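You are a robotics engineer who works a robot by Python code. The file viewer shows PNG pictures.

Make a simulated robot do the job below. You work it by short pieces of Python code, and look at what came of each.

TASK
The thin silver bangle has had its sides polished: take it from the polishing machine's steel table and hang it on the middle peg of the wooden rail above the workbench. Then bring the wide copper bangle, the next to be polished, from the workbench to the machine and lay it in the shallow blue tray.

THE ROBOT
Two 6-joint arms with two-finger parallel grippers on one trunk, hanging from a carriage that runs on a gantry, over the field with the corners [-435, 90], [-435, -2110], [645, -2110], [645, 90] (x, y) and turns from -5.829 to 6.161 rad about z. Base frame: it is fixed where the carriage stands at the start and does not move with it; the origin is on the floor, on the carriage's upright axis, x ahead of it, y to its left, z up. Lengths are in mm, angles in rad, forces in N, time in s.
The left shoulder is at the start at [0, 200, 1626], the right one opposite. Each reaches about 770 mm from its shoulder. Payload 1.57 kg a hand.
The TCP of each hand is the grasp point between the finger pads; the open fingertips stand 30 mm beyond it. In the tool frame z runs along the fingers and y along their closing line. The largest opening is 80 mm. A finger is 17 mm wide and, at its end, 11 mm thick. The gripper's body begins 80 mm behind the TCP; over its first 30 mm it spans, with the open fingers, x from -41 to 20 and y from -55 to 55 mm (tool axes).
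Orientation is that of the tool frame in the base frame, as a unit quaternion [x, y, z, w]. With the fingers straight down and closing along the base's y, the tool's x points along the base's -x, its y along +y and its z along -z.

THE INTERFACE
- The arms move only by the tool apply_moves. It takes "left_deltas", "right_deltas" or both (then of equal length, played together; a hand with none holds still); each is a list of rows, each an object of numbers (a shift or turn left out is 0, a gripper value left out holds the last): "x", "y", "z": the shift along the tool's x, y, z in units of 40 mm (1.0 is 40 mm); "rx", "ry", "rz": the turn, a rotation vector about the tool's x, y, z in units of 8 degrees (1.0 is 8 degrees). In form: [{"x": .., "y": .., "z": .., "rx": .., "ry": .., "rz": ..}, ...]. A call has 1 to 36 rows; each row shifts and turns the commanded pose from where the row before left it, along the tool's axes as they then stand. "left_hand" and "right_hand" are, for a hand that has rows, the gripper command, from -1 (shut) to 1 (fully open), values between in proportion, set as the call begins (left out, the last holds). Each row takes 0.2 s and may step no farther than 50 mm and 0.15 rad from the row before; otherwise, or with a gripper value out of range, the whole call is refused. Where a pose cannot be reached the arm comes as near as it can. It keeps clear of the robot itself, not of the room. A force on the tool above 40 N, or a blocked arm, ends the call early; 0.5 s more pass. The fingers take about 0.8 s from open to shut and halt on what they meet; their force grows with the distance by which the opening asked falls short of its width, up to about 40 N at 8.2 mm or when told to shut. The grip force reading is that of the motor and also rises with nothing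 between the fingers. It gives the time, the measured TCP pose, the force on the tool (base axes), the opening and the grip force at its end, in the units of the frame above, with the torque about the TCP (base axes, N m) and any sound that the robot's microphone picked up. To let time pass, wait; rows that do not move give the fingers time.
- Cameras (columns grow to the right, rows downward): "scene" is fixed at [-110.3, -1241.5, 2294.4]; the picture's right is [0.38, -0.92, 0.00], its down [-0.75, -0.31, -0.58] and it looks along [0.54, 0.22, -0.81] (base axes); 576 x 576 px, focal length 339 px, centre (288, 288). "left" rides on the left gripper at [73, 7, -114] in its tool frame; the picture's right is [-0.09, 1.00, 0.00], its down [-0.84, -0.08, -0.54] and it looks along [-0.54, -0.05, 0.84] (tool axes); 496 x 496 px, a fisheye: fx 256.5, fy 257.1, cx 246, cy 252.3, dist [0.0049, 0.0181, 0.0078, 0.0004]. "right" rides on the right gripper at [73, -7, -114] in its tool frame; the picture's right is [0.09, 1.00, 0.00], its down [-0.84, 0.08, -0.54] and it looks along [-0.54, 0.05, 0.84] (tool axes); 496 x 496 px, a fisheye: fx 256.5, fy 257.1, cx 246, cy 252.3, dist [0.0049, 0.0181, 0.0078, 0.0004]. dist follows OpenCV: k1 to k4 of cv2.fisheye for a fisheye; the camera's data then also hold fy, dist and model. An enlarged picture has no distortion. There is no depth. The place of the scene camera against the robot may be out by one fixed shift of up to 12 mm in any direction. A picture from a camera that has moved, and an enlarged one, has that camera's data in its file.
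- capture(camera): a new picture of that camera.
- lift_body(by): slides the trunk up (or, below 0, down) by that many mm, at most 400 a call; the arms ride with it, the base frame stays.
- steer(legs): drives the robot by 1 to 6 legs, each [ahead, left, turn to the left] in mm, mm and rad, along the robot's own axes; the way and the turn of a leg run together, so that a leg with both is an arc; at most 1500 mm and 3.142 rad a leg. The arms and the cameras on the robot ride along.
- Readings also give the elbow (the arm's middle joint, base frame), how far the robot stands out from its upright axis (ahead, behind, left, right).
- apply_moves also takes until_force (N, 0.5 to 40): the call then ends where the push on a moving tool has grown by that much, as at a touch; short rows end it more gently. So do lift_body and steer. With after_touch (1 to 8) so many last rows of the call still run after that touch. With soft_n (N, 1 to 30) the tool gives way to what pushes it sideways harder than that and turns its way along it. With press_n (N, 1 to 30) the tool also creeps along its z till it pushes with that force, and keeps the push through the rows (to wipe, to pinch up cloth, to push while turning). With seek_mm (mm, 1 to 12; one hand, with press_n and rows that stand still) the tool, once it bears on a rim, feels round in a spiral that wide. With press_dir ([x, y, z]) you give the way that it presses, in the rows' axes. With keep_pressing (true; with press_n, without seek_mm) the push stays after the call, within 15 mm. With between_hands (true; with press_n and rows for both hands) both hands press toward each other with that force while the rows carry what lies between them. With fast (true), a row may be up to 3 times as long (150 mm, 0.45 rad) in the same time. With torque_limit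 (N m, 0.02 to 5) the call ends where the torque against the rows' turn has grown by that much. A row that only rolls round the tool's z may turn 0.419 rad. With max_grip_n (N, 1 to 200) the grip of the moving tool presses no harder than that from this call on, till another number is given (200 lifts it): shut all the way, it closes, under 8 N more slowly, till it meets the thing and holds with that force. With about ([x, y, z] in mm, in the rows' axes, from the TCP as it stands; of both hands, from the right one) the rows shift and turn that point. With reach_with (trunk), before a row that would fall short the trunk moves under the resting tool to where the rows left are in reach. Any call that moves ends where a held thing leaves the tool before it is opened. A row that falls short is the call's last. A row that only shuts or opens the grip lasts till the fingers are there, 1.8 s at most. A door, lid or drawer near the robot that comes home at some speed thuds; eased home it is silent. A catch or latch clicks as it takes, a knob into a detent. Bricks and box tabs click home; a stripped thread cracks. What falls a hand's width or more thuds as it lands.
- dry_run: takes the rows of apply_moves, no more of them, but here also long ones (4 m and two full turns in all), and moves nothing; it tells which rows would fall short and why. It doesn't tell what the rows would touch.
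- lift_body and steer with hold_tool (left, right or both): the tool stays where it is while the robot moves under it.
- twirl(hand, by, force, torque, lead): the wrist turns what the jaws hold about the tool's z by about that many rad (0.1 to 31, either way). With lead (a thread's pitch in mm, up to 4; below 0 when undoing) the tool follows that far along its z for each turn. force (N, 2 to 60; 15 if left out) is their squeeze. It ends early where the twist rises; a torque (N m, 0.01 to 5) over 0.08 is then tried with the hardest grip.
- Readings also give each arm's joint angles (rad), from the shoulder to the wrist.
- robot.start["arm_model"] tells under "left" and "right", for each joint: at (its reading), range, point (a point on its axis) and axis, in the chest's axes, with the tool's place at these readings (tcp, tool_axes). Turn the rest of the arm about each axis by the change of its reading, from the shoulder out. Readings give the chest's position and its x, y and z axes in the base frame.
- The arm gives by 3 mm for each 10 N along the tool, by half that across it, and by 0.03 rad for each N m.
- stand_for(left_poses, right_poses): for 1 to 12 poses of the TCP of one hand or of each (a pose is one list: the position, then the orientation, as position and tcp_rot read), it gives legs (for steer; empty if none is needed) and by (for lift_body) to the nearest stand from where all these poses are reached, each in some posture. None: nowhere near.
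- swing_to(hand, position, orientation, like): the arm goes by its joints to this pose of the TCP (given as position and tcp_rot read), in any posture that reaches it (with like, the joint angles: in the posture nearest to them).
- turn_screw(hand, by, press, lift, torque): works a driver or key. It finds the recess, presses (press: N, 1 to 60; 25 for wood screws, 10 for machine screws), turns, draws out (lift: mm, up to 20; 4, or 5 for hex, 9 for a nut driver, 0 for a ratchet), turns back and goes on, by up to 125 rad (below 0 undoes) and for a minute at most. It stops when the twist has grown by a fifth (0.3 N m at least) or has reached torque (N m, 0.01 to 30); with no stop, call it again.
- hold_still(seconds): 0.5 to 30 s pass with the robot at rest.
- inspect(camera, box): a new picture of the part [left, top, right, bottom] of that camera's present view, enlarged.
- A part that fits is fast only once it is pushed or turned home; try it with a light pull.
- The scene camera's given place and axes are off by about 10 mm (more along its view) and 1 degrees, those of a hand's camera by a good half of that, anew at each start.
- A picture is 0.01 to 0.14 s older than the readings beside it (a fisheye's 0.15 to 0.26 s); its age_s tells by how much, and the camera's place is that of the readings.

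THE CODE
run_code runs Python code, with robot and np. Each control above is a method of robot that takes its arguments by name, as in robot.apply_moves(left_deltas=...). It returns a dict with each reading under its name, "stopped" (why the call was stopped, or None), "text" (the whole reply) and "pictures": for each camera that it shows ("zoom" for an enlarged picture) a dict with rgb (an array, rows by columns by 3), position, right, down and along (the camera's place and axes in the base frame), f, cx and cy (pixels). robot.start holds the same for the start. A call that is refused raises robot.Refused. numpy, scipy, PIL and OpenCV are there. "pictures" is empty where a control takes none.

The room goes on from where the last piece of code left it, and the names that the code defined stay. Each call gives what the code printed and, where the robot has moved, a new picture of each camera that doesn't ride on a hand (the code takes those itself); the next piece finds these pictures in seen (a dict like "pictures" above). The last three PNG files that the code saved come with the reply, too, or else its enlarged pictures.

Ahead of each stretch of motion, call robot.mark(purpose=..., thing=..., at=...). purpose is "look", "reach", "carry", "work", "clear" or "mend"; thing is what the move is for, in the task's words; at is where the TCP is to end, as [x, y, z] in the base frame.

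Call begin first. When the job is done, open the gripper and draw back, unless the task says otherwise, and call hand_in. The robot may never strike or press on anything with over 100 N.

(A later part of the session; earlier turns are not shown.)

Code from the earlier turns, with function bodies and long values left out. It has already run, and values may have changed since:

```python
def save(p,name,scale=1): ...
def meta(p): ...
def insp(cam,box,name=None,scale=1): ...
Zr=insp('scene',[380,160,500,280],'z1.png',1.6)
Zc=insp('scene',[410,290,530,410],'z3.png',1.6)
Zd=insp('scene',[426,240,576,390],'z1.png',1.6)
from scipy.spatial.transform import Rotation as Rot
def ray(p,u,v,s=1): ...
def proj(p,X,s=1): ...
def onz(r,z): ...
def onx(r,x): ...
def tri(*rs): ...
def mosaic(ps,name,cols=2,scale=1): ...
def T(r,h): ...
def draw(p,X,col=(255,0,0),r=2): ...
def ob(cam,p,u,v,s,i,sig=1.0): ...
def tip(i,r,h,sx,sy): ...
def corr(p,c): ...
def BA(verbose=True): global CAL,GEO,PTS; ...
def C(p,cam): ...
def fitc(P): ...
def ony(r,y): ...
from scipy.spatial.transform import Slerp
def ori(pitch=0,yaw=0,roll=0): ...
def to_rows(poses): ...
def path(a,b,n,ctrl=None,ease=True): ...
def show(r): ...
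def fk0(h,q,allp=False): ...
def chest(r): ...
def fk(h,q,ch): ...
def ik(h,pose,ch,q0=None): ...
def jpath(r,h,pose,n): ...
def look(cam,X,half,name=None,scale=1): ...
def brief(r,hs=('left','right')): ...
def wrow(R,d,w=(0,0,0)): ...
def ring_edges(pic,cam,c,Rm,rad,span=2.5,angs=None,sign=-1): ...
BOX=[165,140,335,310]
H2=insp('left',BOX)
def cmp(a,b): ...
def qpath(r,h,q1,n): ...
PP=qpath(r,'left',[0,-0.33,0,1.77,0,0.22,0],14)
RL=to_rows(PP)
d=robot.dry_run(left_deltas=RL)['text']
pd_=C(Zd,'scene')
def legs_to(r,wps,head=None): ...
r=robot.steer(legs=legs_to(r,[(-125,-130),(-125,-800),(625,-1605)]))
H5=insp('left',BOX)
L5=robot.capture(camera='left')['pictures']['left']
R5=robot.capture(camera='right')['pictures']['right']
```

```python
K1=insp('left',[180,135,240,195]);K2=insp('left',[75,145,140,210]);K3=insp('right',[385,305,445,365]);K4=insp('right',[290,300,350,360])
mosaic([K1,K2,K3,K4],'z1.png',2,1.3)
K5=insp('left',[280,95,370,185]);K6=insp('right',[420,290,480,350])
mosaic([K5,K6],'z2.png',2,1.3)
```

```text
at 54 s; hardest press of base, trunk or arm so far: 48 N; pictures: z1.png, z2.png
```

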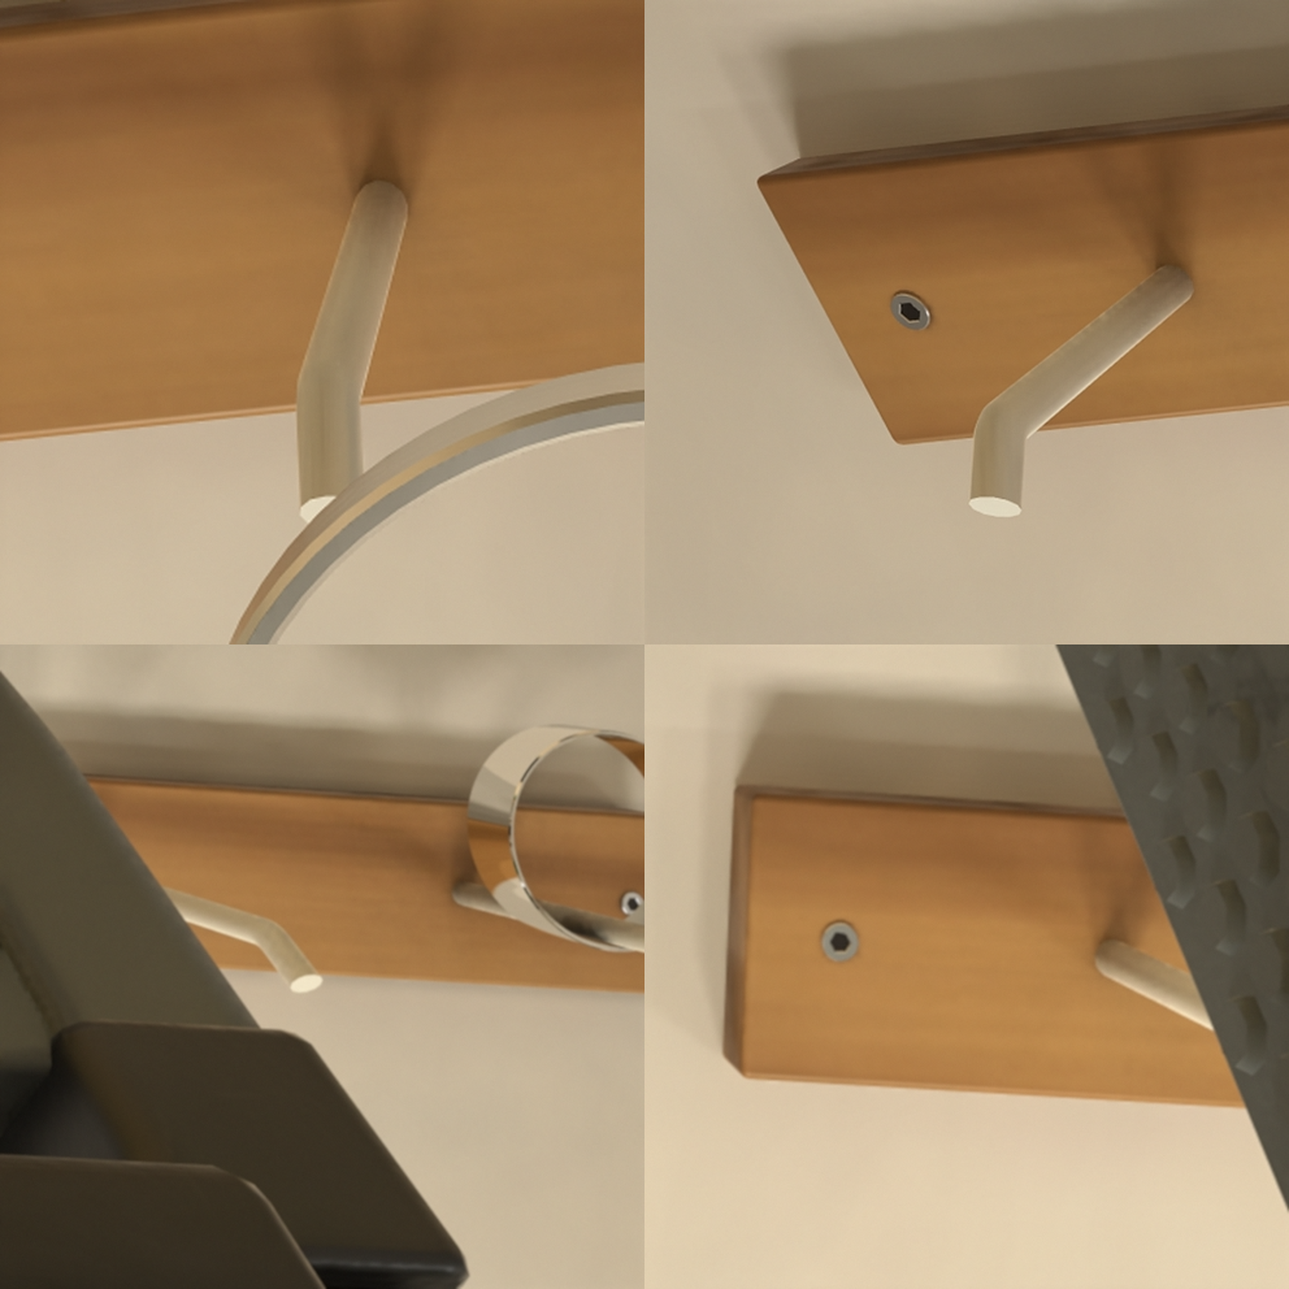

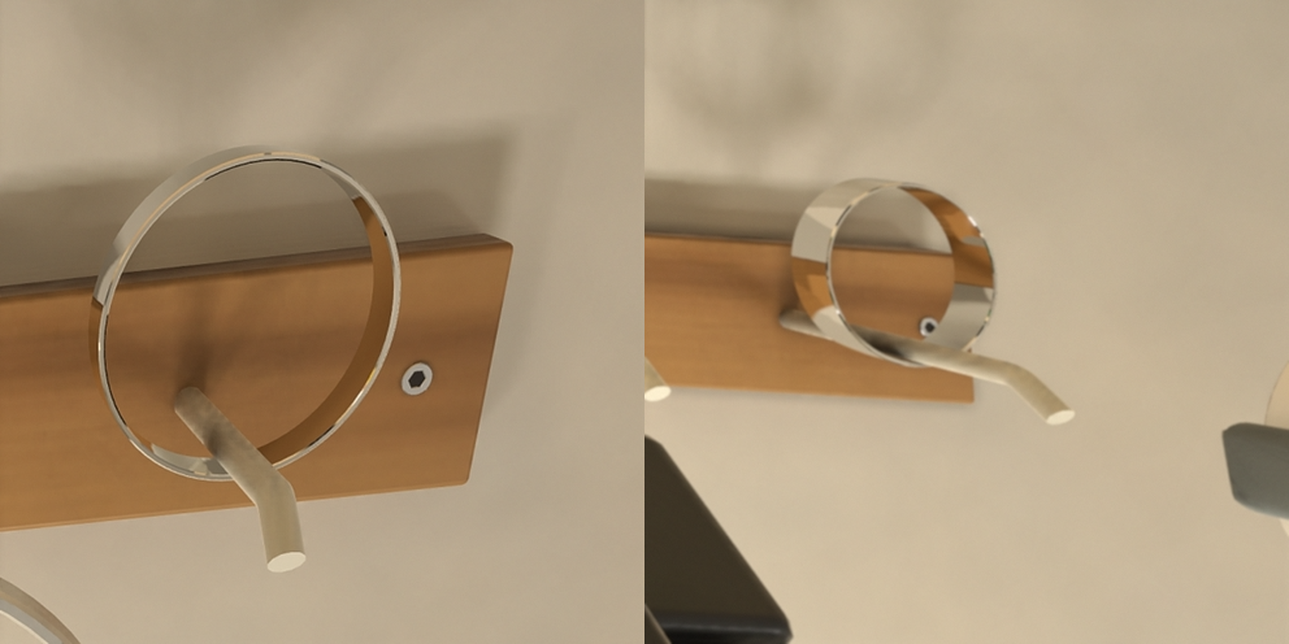

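```python
o=644.8
def rl_(p,u,v,s=1.3): return ray(C(p,'left'),u,v,s)
def rr_(p,u,v,s=1.3): return ray(C(p,'right'),u,v,s)
sR=tri(rl_(K2,910-o,311),rr_(K4,840-o,942-o));sL=tri(rl_(K5,417,379),rr_(K6,929-o,327));print('screws',sR,sL)
tipM=tri(rl_(K1,331,510),rr_(K3,306,983-o));bendM=tri(rl_(K1,329,392),rr_(K3,264,931-o));print('tip',tipM,'bend',bendM)
baseM=onx(rl_(K1,381,207),(sR[0][0]+sL[0][0])/2+1);print('base',baseM)
print('dia',np.linalg.norm(onx(rl_(K1,298,420),bendM[0][0])-onx(rl_(K1,361,417),bendM[0][0])))
print('left peg tip',tri(rl_(K5,286,561),rr_(K6,1060-o,417)))
pr=C(Zr,'scene');print('scene check',onx(ray(pr,427,464,1.6),tipM[0][0]),onx(ray(pr,789,469,1.6),sR[0][0]),onx(ray(pr,123,290,1.6),sL[0][0]))
# bangle in the hand
t,R=T(r,'left');p=C(H5,'left')
n=R@np.array([np.sin(np.radians(7.2)),0,np.cos(np.radians(7.2))]);c0=t+R@[4,0,25.5]
Q=[]
for uv in((315,145),(128,312),(496,298),(312,459)):
    o_,d_=ray(p,*uv,1.3);Q.append(R.T@(o_+d_*((c0-o_)@n)/(d_@n)-t))
print(np.array(Q),fitc(np.array(Q))[0])
K7=insp('right',[440,305,496,361],'z1.png',1.3)
print('card',tri(ray(C(R5,'right'),401,56,1.8),ray(C(Zc,'scene'),601,306,1.6)),tri(ray(C(R5,'right'),624,176,1.8),ray(C(Zc,'scene'),385,146,1.6)))
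```

```text
screws (array([ 1291.4, -1610.2,  1187.8]), [0.9, 0.9]) (array([ 1292.5, -1207.8,  1189.2]), [1.9, 1.9])
tip (array([ 1198.2, -1409.6,  1199. ]), [1.4, 1.4]) bend (array([ 1211.7, -1409.3,  1188.9]), [1.2, 1.2])
base [ 1292.95  -1409.528  1187.265]
dia 7.972100684751692
left peg tip (array([ 1199.5, -1267.9,  1199.8]), [1.9, 1.9])
scene check [ 1198.2   -1408.331  1190.857] [ 1291.4   -1608.333  1180.285] [ 1292.5   -1208.364  1180.641]
[[ 37.258   3.059  21.298]
 [ 11.348 -31.384  24.572]
 [  7.829  31.569  25.016]
 [-25.279  -2.899  29.199]] [ 6.026 -0.108 31.569]
card (array([  939.6, -1798.1,   882.5]), [1.8, 1.8]) (array([  994.2, -1661.1,   896.3]), [2.4, 2.4])
at 54 s; hardest press of base, trunk or arm so far: 48 N; pictures: z1.png
```

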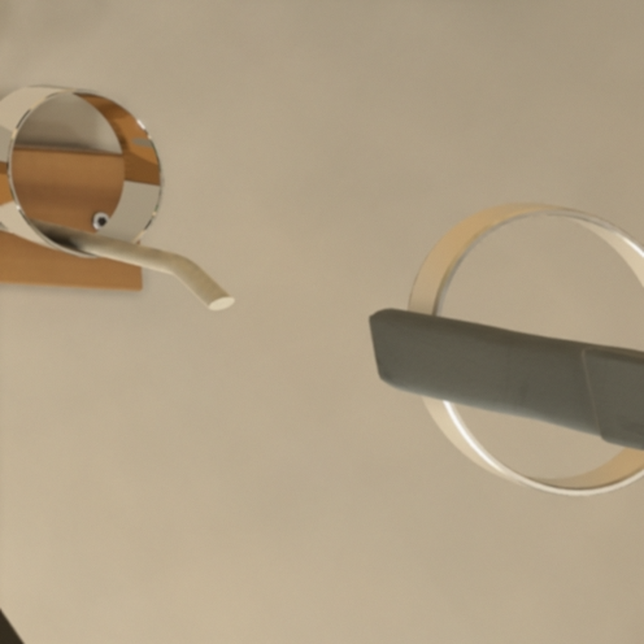

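```python
from scipy.interpolate import PchipInterpolator
RC=np.array([5,0,27.5])
def spath(a,wps,R1,n,off=np.zeros(3)):
    W=np.array([a[0]+a[1]@off]+[np.array(w,float) for w in wps]);L=np.r_[0,np.cumsum(np.linalg.norm(np.diff(W,axis=0),axis=1))]
    f=PchipInterpolator(L/L[-1],W);s=np.linspace(0,1,n+1);s=np.clip(0.3*s+0.7*(0.5-0.5*np.cos(np.pi*s)),0,1)
    sl=Slerp([0,1],Rot.from_matrix([a[1],R1]))
    return [(f(u)-sl(u).as_matrix()@off,sl(u).as_matrix()) for u in s]
PP=spath(T(r,'left'),[(1125,-1400,1186),(1180,-1409.5,1192),(1220,-1409.5,1185),(1255,-1409.5,1168)],ori(96),13,RC)
RL=to_rows(PP);d=robot.dry_run(left_deltas=RL)['text'];print(d,PP[-1][0])
if 'every row' in d:
    robot.mark(purpose='carry',thing='thin silver bangle',at=[1227,-1409,1165])
    r=robot.apply_moves(left_deltas=RL);brief(r,['left']);r11=r
    t,R=T(r,'left');print('ring',t+R@RC)
    M1=insp('left',[150,150,350,350],'z1.png',1.8);M2=look('right',[1240,-1410,1175],30,'z2.png',1.8)
```

```text
every row is in reach [ 1227.128 -1409.5    1170.098]
stopped None t 56.9 base [638.4, -1559.2, 0.008] chest [639.3, -1566.1, 1511.7] out [620.0, 184.0, 270.0, 264.0]
left [1226.9, -1411.3, 1168.7] [0.001, 0.671, 0.002, 0.742] F [-1.0, -0.4, 0.6] open 64.6 grip 26.7 q [-0.127, 0.422, 0.0, 0.838, 0.298, 0.429, -0.29]
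  | hardest press of base, trunk or arm so far: 48 N
  | stops so far: 1
ring [ 1254.763 -1411.245  1166.482]
at 57 s; hardest press of base, trunk or arm so far: 48 N; pictures: scene, z1.png, z2.png
```

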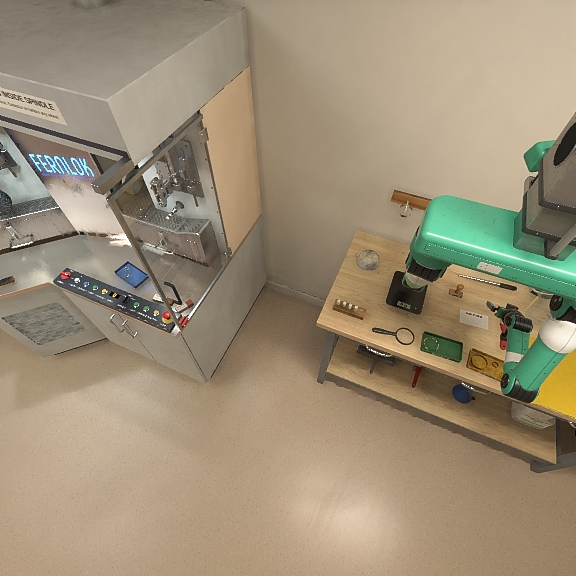

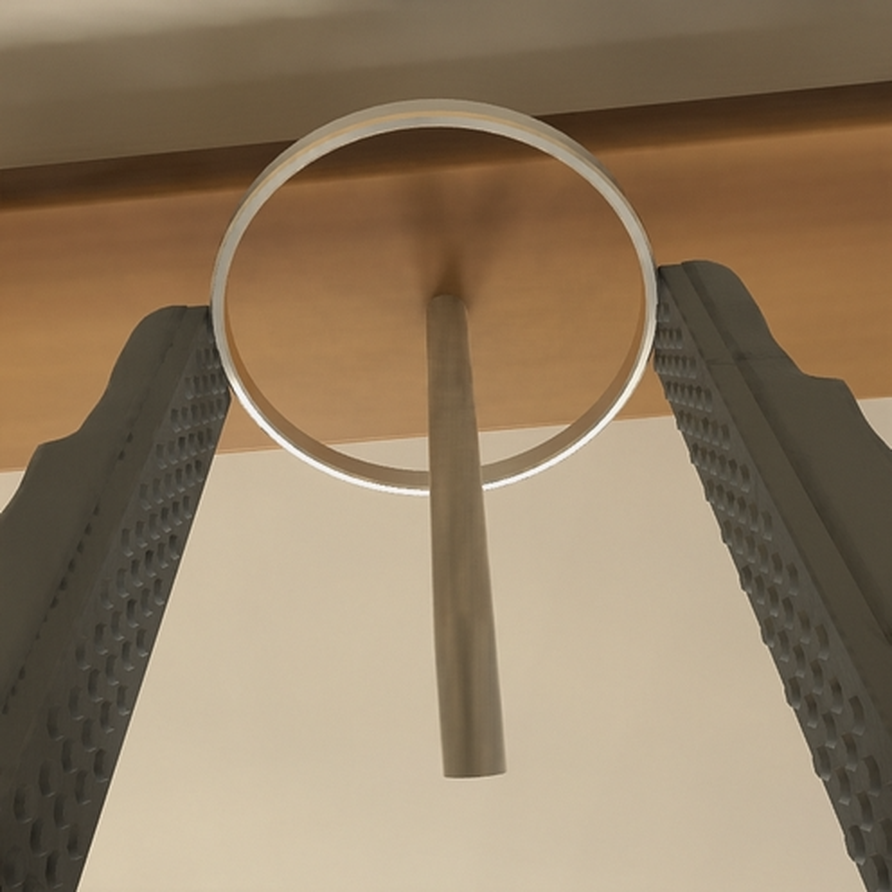

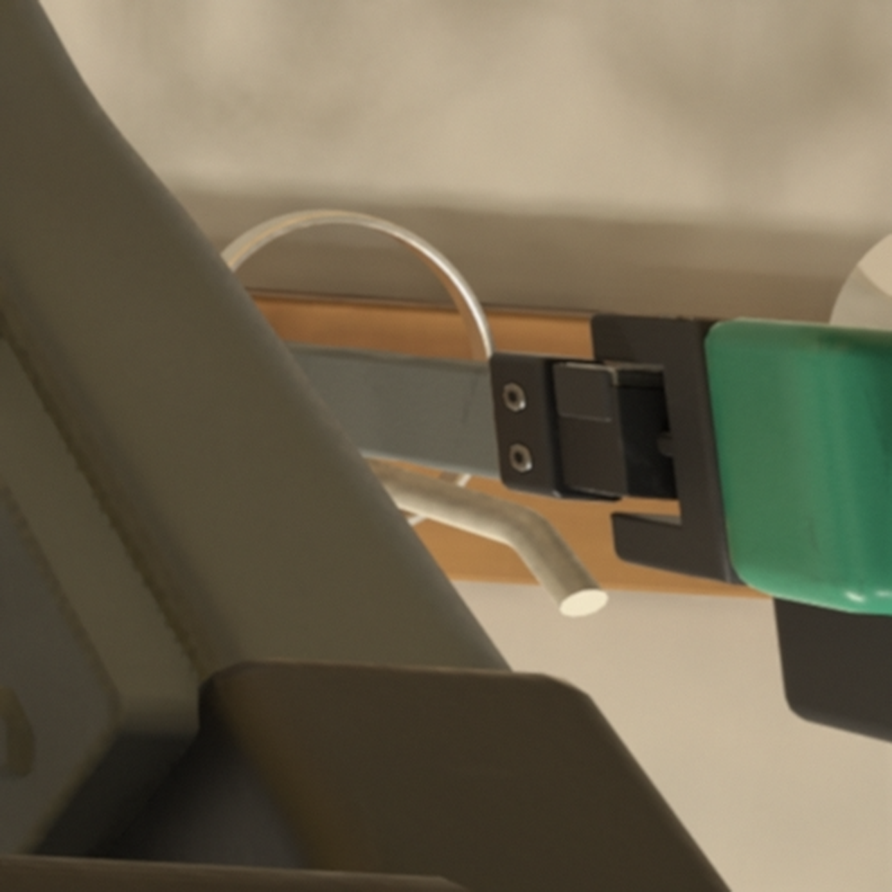

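```python
print('ring bottom',onx(rr_(M2,330,210,1.8),1255),ony(rr_(M2,330,210,1.8),-1411))
print('peg',ony(rr_(M2,420,492,1.8),-1409.5),ony(rr_(M2,510,522,1.8),-1409.5))
print('base left cam',tri(rl_(M1,446,314,1.8),rl_(K1,381,207)),onx(rl_(M1,455,455,1.8),1255))
print('ring top/bottom',onx(rl_(M1,440,491,1.8),1253),onx(rl_(M1,420,122,1.8),1252))
```

```text
ring bottom [ 1255.    -1411.238  1136.567] [ 1255.308 -1411.     1136.589]
peg [ 1234.932 -1409.5    1189.381] [ 1213.203 -1409.5    1189.747]
base left cam (array([ 1291.5, -1409. ,  1186.7]), [0.4, 0.4]) [ 1255.    -1408.662  1191.917]
ring top/bottom [ 1253.    -1411.706  1197.69 ] [ 1252.    -1408.75   1134.903]
at 57 s; hardest press of base, trunk or arm so far: 48 N; pictures: none, as the robot has not moved
```

```python
t,R=T(r,'left')
r=robot.apply_moves(left_deltas=[wrow(R,[0,1,-3]),wrow(R,[0,0.8,-2.3])]);brief(r,['left'])
M3=insp('left',[150,150,350,350])
robot.mark(purpose='clear',thing='thin silver bangle',at=[985,-1410,1164])
r=robot.apply_moves(left_deltas=[{}],left_hand=1);brief(r,['left'])
M4=insp('left',[150,150,350,350]);mosaic([M3,M4],'z1.png',2,1.3);M5=look('right',[1240,-1410,1175],30,'z2.png',1.3)
pc=C(Zc,'scene')
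for z in(900,915):
    print(z,fitc(np.array([onz(ray(pc,*uv,1.6),z) for uv in((471,538),(520,493),(597,563),(548,604))]))[0],[onz(ray(pc,*uv,1.6),z+8).round() for uv in((474,447),(787,570),(768,712),(436,580))],onz(ray(pc,655,571,1.6),z-4))
```

```text
stopped None t 57.8 base [638.4, -1559.2, 0.008] chest [639.4, -1566.1, 1511.7] out [619.0, 184.0, 270.0, 264.0]
left [1226.7, -1408.6, 1163.8] [0.001, 0.671, 0.002, 0.742] F [0.0, 0.2, -1.0] open 64.6 grip 26.9 q [-0.122, 0.429, 0.0, 0.803, 0.272, 0.456, -0.262]
  | hardest press of base, trunk or arm so far: 48 N
  | stops so far: 1
stopped None t 58.4 base [638.4, -1559.2, 0.008] chest [639.4, -1566.1, 1511.7] out [619.0, 184.0, 270.0, 264.0]
left [1226.7, -1408.7, 1163.6] [-0.003, 0.67, 0.0, 0.743] F [0.0, 0.6, 0.0] open 79.8 grip 0.1 q [-0.124, 0.433, 0.0, 0.792, 0.269, 0.464, -0.251]
  | hardest press of base, trunk or arm so far: 48 N
  | stops so far: 1
900 [  749.664 -1769.214    33.355] [array([  795., -1729.,   908.]), array([  786., -1896.,   908.]), array([  697., -1891.,   908.]), array([  704., -1719.,   908.])] [  764.549 -1834.386   896.   ]
915 [  740.385 -1763.457    32.991] [array([  785., -1724.,   923.]), array([  777., -1889.,   923.]), array([  688., -1884.,   923.]), array([  695., -1713.,   923.])] [  755.136 -1827.938   911.   ]
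at 58 s; hardest press of base, trunk or arm so far: 48 N; pictures: scene, z1.png, z2.png
```

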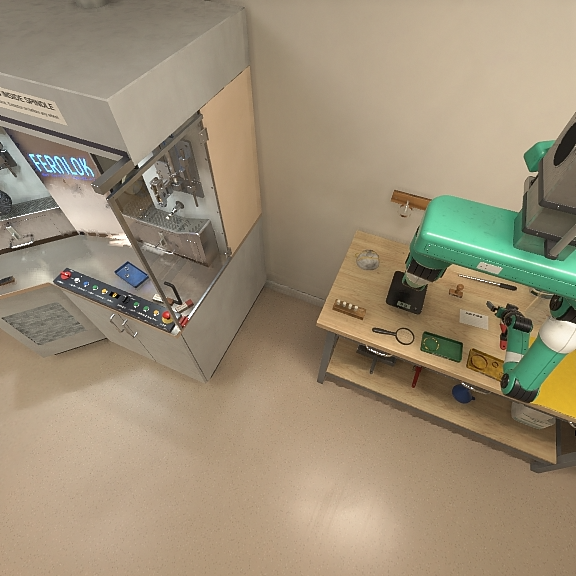

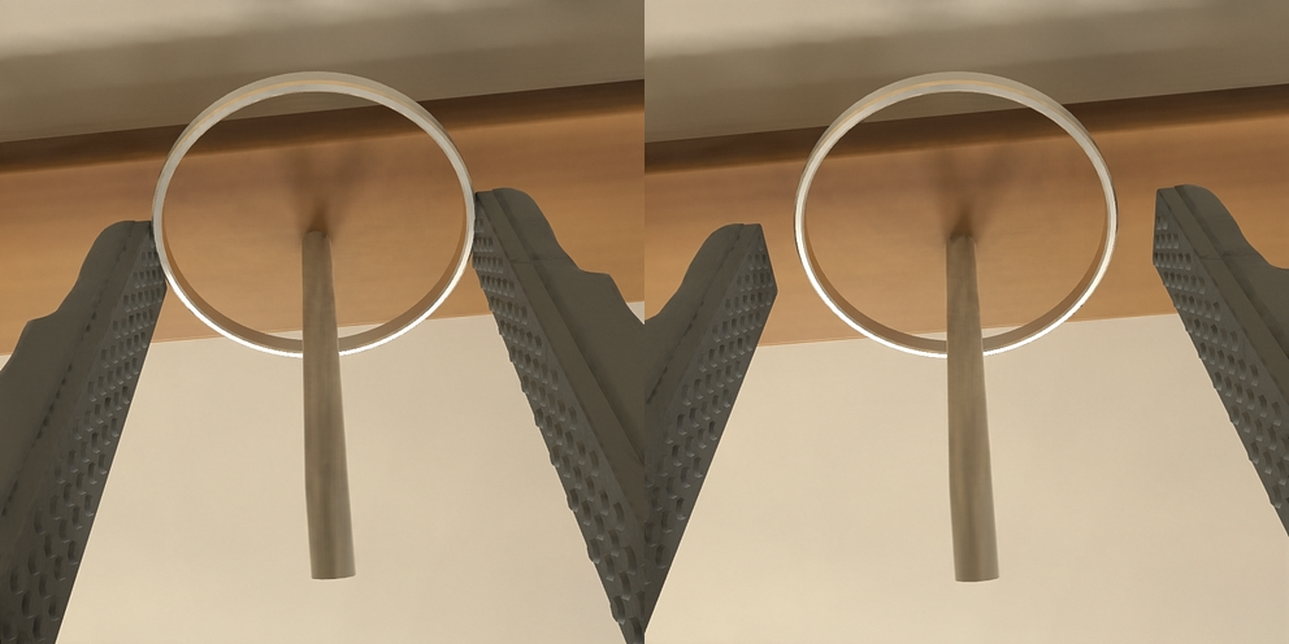

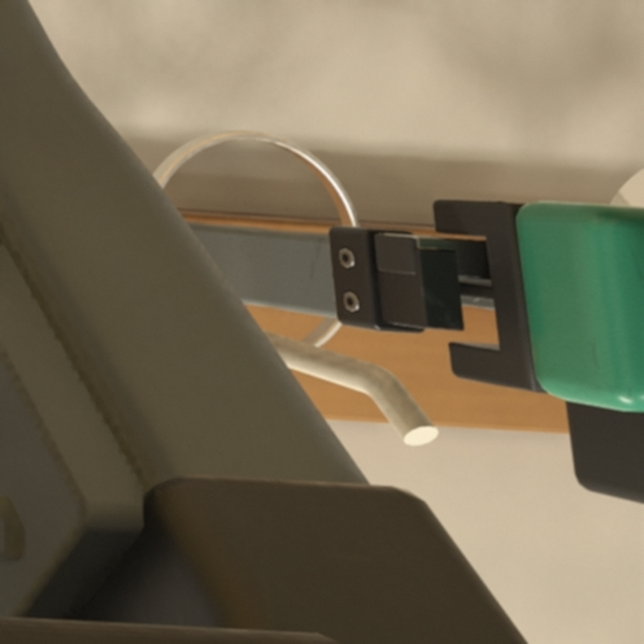

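```python
r=robot.steer(legs=[[-236,0,0]]);brief(r);r12=r
N1=look('left',[1255,-1410,1170],45,'z1.png',1.2)
N2=look('right',[750,-1790,905],70,'z2.png',1.9)
N3=look('scene',[750,-1800,905],26,'z3.png',1.7)
```

```text
stopped None t 60.3 base [399.0, -1566.5, 0.002] chest [399.7, -1567.8, 1511.7] out [619.0, 184.0, 270.0, 264.0]
left [988.1, -1413.0, 1164.3] [-0.001, 0.669, -0.002, 0.744] F [0.3, 0.8, -0.2] open 79.8 grip 0.1 q [-0.124, 0.433, 0.0, 0.792, 0.271, 0.464, -0.251]
right [681.2, -1765.4, 1083.9] [0.001, 0.907, -0.001, 0.422] F [-0.1, -0.8, 0.1] open 79.8 grip 0.0 q [-0.014, -0.546, 0.0, 2.231, -0.021, -0.813, 0.024]
  | hardest press of base, trunk or arm so far: 48 N
  | stops so far: 1
at 60 s; hardest press of base, trunk or arm so far: 48 N; pictures: scene, z1.png, z2.png, z3.png
```

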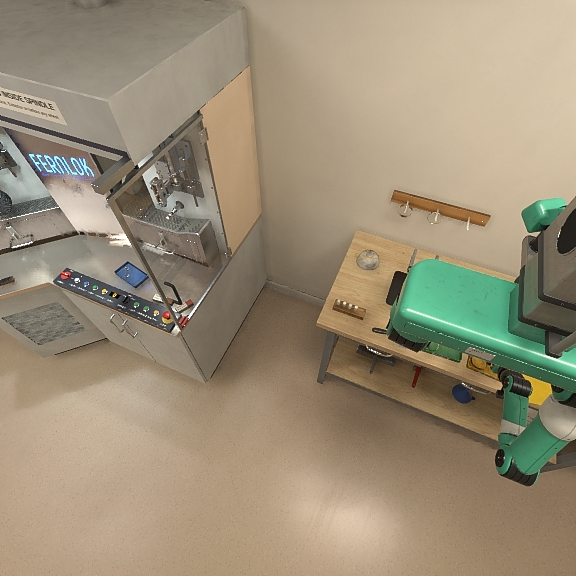

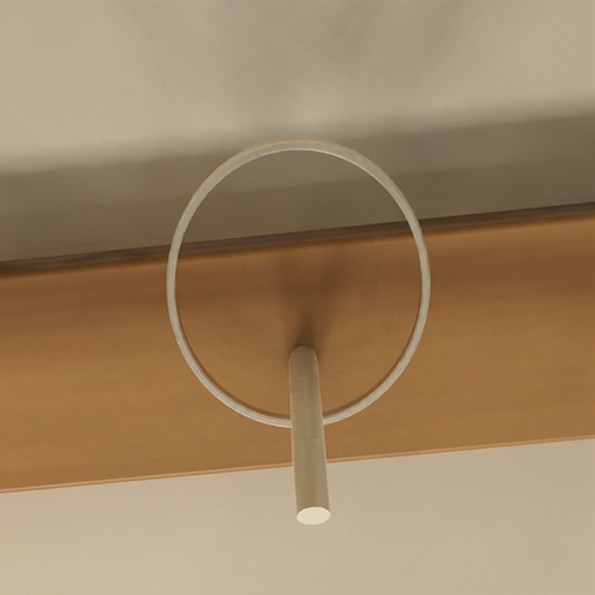

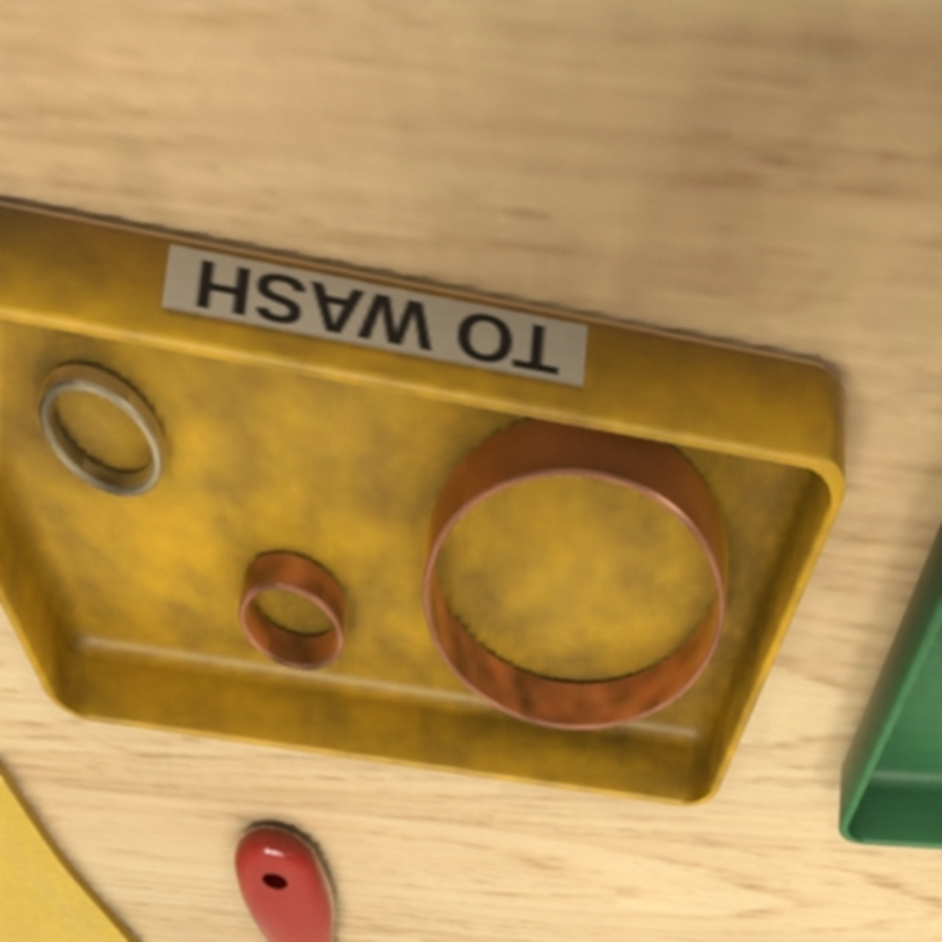

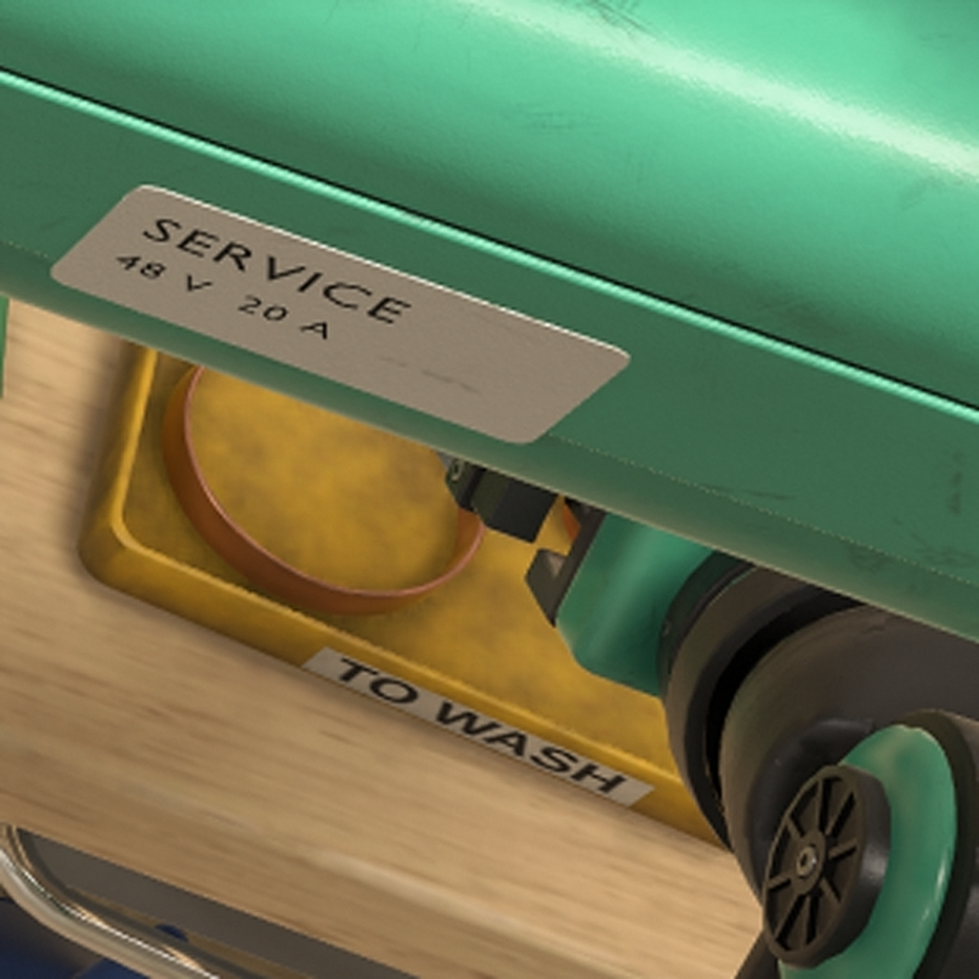

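```python
robot.mark(purpose='reach',thing='wide copper bangle',at=[745,-1800,930])
N4=look('right',[960,-1730,895],60)
r=robot.lift_body(by=105);brief(r);r13=r
N5=look('right',[750,-1790,905],45,'z1.png',1.9)
N6=look('right',[960,-1730,895],50);mosaic([N4,N6],'z2.png',2,1.3)
```

```text
stopped None t 62.3 base [398.5, -1566.5, 0.002] chest [399.0, -1566.9, 1617.1] out [620.0, 184.0, 270.0, 264.0]
left [988.0, -1412.4, 1269.0] [-0.001, 0.669, -0.002, 0.744] F [-0.6, -0.2, -0.3] open 79.8 grip 0.1 q [-0.122, 0.435, 0.0, 0.791, 0.269, 0.464, -0.25]
right [680.4, -1765.9, 1189.5] [0.001, 0.907, -0.001, 0.422] F [-1.1, -0.1, -0.1] open 79.8 grip 0.2 q [-0.014, -0.546, 0.0, 2.231, -0.021, -0.813, 0.026]
  | hardest press of base, trunk or arm so far: 48 N
  | stops so far: 1
at 62 s; hardest press of base, trunk or arm so far: 48 N; pictures: scene, z1.png, z2.png
```

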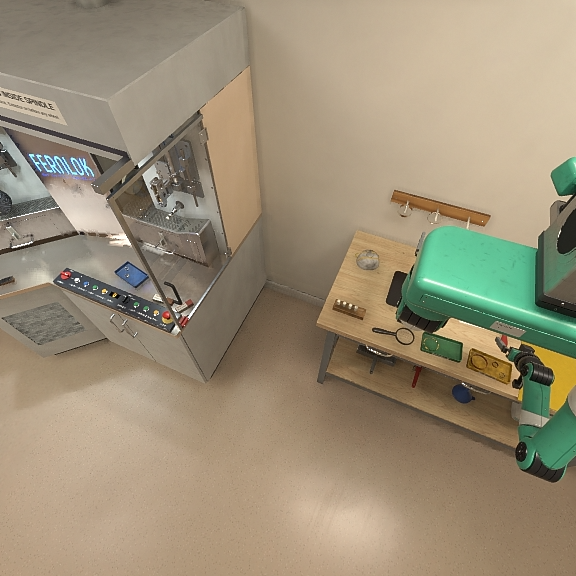

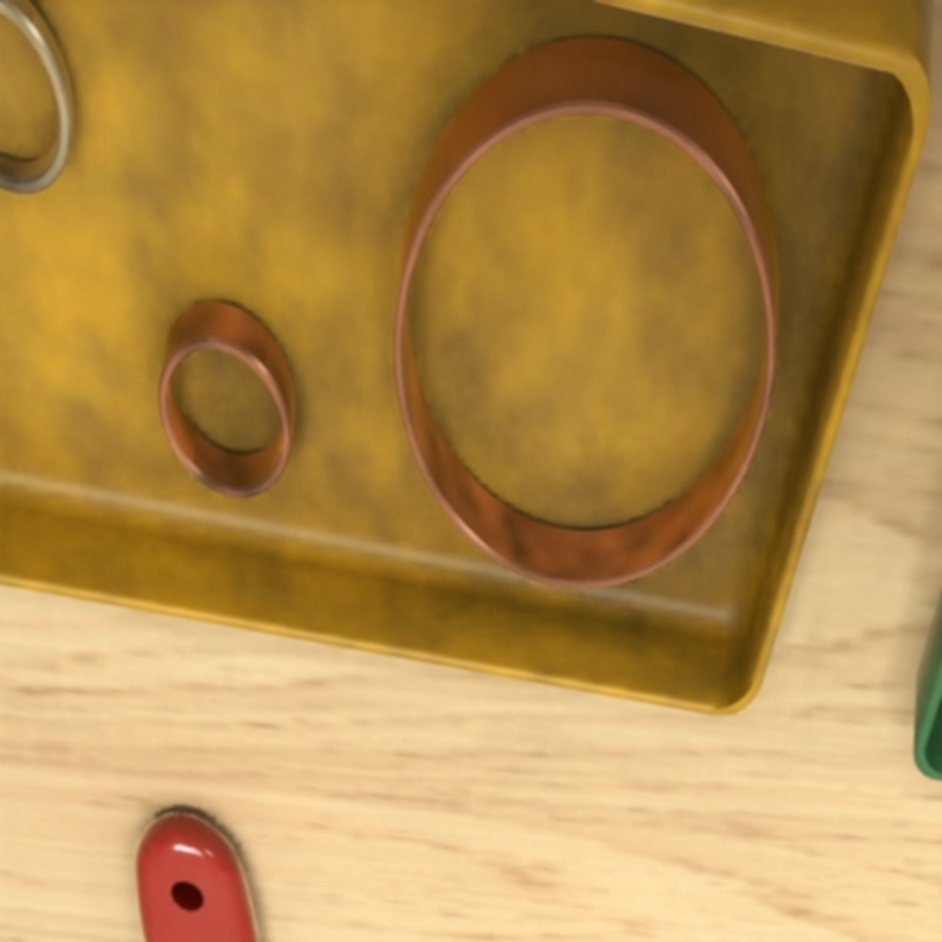

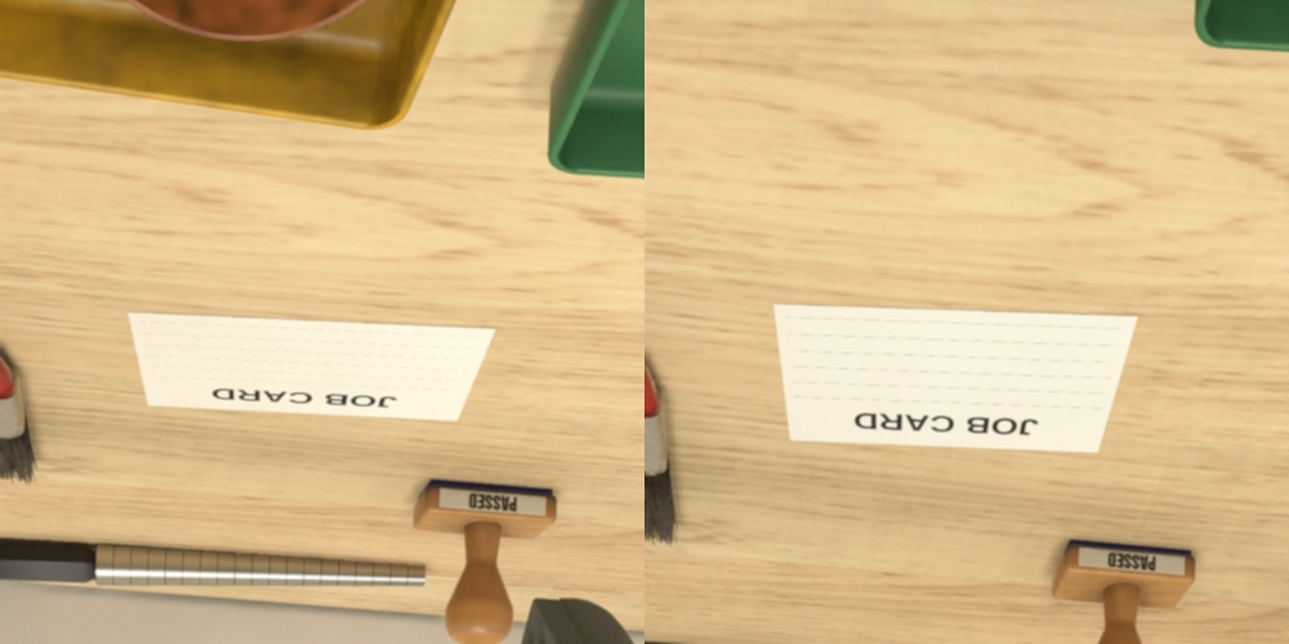

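```python
print('card',tri(rr_(N4,128,312),rr_(N6,774-o,304),rr_(R5,401,56,1.8)),tri(rr_(N4,496,329),rr_(N6,1138-o,317),rr_(R5,667,81,1.8)))
uA=((570,472),(428,590),(722,600),(580,726),(470,502),(680,512),(470,683),(685,683))
uB=((590,107),(398,350),(770,340),(590,584),(450,181),(720,178),(450,513),(720,515))
for z in(900,905,910,915,920):
    print(z,fitc(np.array([onz(rr_(N2,*uv,1.9),z) for uv in uA]))[0],fitc(np.array([onz(rr_(N5,*uv,1.9),z) for uv in uB]))[0])
print('small cu',tri(rr_(N2,291,626,1.9),rr_(N5,225,419,1.9)))
print('tray corners',tri(rr_(N2,708,797,1.9),rr_(N5,742,704,1.9)),tri(rr_(N2,833,470,1.9),rr_(N5,912,72,1.9)))
A=onz(rr_(N2,580,726,1.9),910);print('wall',A,onx(rr_(N2,580,681,1.9),A[0]-0.7))
print('tray',[onz(rr_(N2,*uv,1.9),917).round(1) for uv in((708,797),(833,470),(65,708),(0,320),(780,640))])
print('silver small',onz(rr_(N2,102,437,1.9),900))
```

```text
card (array([  930.4, -1796.4,   898.7]), [0.7, 0.4, 0.5]) (array([  918.1, -1670.3,   900.4]), [1.1, 0.6, 0.6])
900 [  762.65  -1770.828    34.431] [  755.411 -1769.714    33.994]
905 [  757.411 -1770.917    33.579] [  752.072 -1769.779    33.441]
910 [  752.172 -1771.005    32.728] [  748.733 -1769.843    32.888]
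915 [  746.933 -1771.094    31.877] [  745.395 -1769.907    32.336]
920 [  741.693 -1771.182    31.026] [  742.056 -1769.972    31.783]
small cu (array([  756.5, -1834.3,   915.6]), [0.3, 0.3])
tray corners (array([  791.2, -1731.4,   921.7]), [0.2, 0.2]) (array([  699.3, -1728.4,   927.4]), [0.6, 0.6])
wall [  784.908 -1766.861   910.   ] [  784.208 -1767.653   897.869]
tray [array([  797.5, -1730.5,   917. ]), array([  708.4, -1726.3,   917. ]), array([  787. , -1897.7,   917. ]), array([  698.7, -1870.8,   917. ]), array([  745.7, -1725.5,   917. ])]
silver small [  731.806 -1868.924   900.   ]
at 62 s; hardest press of base, trunk or arm so far: 48 N; pictures: none, as the robot has not moved
```

```python
CU=np.array([747,-1770.5]);phi=np.radians(30);pin=CU+32.3*np.array([-np.sin(phi),-np.cos(phi)])
Rg=ori(2,0,30);ch=chest(r);xy=pin-(Rg@[0,0,24])[:2]
ok=[z for z in range(950,1000) if ik('right',(np.array([*xy,z]),Rg),ch)[1]<0.1];print(pin,ok,Rg[:,1])
zt=ok[-1]-2
PPr=jpath(r,'right',(np.array([*xy,zt]),Rg),12);PPl=qpath(r,'left',[0,-0.42,0,1.86,0,0.25,0],12)
print([(p_+R_@[0,0,30]).round().tolist() for p_,R_ in PPr]);print([p_.round().tolist() for p_,R_ in PPl])
RR=to_rows(PPr);RL=to_rows(PPl);d=robot.dry_run(left_deltas=RL,right_deltas=RR)['text'];print(d)
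if 'every row' in d and min((p_+R_@[0,0,30])[2] for p_,R_ in PPr)>932:
    r=robot.apply_moves(left_deltas=RL,right_deltas=RR,right_hand=-0.55);brief(r);r14=r
    O1=look('right',[745,-1790,914],110,'z1.png',1.9)
```

```text
[  730.85  -1798.473] [958, 959, 960, 961, 962, 963, 964, 965, 966, 967, 968] [0.5   0.866 0.017]
[[703.0, -1766.0, 1170.0], [709.0, -1767.0, 1148.0], [716.0, -1769.0, 1120.0], [724.0, -1772.0, 1087.0], [732.0, -1775.0, 1054.0], [738.0, -1779.0, 1022.0], [743.0, -1783.0, 994.0], [745.0, -1786.0, 971.0], [744.0, -1790.0, 955.0], [742.0, -1793.0, 944.0], [739.0, -1795.0, 938.0], [735.0, -1797.0, 936.0], [731.0, -1798.0, 936.0]]
[[988.0, -1412.0, 1269.0], [978.0, -1409.0, 1265.0], [965.0, -1406.0, 1261.0], [947.0, -1401.0, 1256.0], [927.0, -1396.0, 1253.0], [903.0, -1391.0, 1252.0], [878.0, -1386.0, 1253.0], [853.0, -1381.0, 1256.0], [828.0, -1377.0, 1262.0], [805.0, -1373.0, 1269.0], [785.0, -1370.0, 1276.0], [770.0, -1368.0, 1284.0], [758.0, -1367.0, 1290.0]]
every row is in reach
stopped None t 65.2 base [398.5, -1566.5, 0.002] chest [399.1, -1566.9, 1617.1] out [389.0, 145.0, 263.0, 278.0]
left [756.6, -1367.5, 1289.1] [0.0, 0.664, -0.001, 0.747] F [0.3, 0.3, 0.5] open 79.8 grip 0.1 q [-0.002, -0.422, 0.0, 1.862, -0.007, 0.248, 0.01]
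right [731.0, -1797.8, 965.0] [0.259, 0.966, 0.006, 0.018] F [0.7, -0.8, 0.2] open 18.5 grip 0.0 q [0.103, 0.403, 0.0, 0.562, 0.009, -0.927, 0.415]
  | hardest press of base, trunk or arm so far: 48 N
  | stops so far: 1
at 65 s; hardest press of base, trunk or arm so far: 48 N; pictures: scene, z1.png
```

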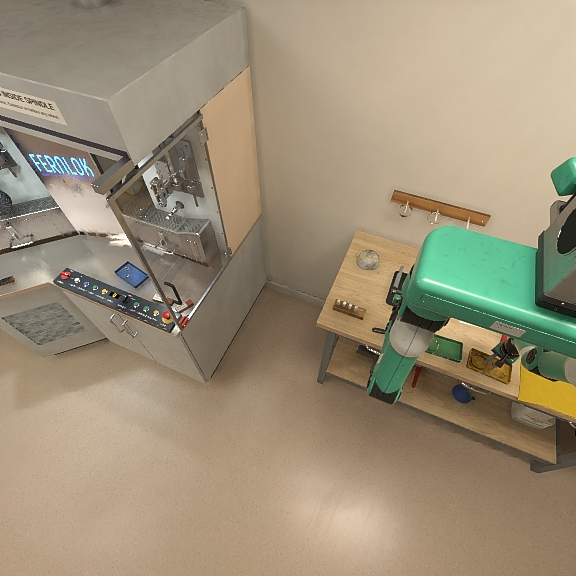

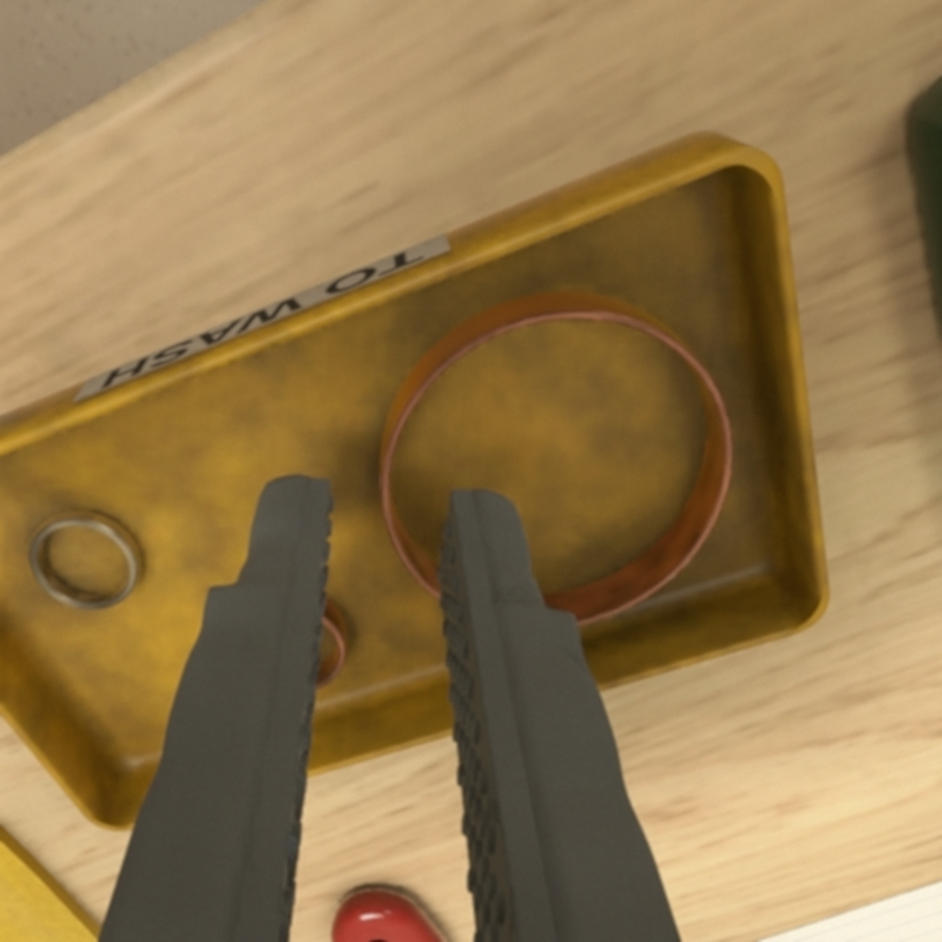

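```python
uC=((575,315),(385,480),(728,455),(620,610),(440,370),(680,348),(420,580),(700,545))
t,R=T(r,'right')
for z in(908,911,914,917):
    c=fitc(np.array([onz(rr_(O1,*uv,1.9),z) for uv in uC]))[0]
    print(z,c,fitc(np.array([onz(rr_(N2,*uv,1.9),z) for uv in uA]))[0],'in tool after descent',R.T@(np.array([c[0],c[1],z-6])-np.array([t[0],t[1],z+20])))
print(tri(rr_(O1,84,564,1.9),rr_(N2,102,437,1.9)),tri(rr_(O1,816,617,1.9),rr_(N2,708,797,1.9)))
```

```text
908 [  752.996 -1769.128    34.462] [  754.267 -1770.97     33.069] in tool after descent [-3.864 35.277 26.879]
911 [  751.371 -1769.144    33.844] [  751.124 -1771.023    32.558] in tool after descent [-2.467 34.451 26.818]
914 [  749.747 -1769.16     33.226] [  747.98  -1771.076    32.047] in tool after descent [-1.07  33.625 26.756]
917 [  748.123 -1769.176    32.608] [  744.837 -1771.129    31.536] in tool after descent [ 0.328 32.8   26.694]
(array([  727.3, -1866.5,   904.9]), [0.2, 0.2]) (array([  805.4, -1728.5,   911.4]), [0.7, 0.7])
at 65 s; hardest press of base, trunk or arm so far: 48 N; pictures: none, as the robot has not moved
```

```python
robot.mark(purpose='reach',thing='wide copper bangle',at=[731,-1798,934])
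r=robot.lift_body(by=934-r['right_position'][2],until_force=3);brief(r,['right']);r15=r
BOXR=[170,130,390,350]
O2=insp('right',BOXR,'z1.png',1.9);O3=look('scene',[740,-1790,910],16,'z2.png',1.5)
```

```text
stopped None t 67.7 base [398.5, -1566.5, 0.002] chest [400.6, -1566.9, 1585.9] out [389.0, 145.0, 263.0, 277.0]
right [731.0, -1796.2, 934.0] [0.258, 0.966, 0.007, 0.018] F [-0.7, 0.2, 0.8] open 18.5 grip 0.2 q [0.099, 0.41, 0.0, 0.548, 0.009, -0.92, 0.419]
  | hardest press of base, trunk or arm so far: 48 N
  | stops so far: 1
at 68 s; hardest press of base, trunk or arm so far: 48 N; pictures: scene, z1.png, z2.png
```

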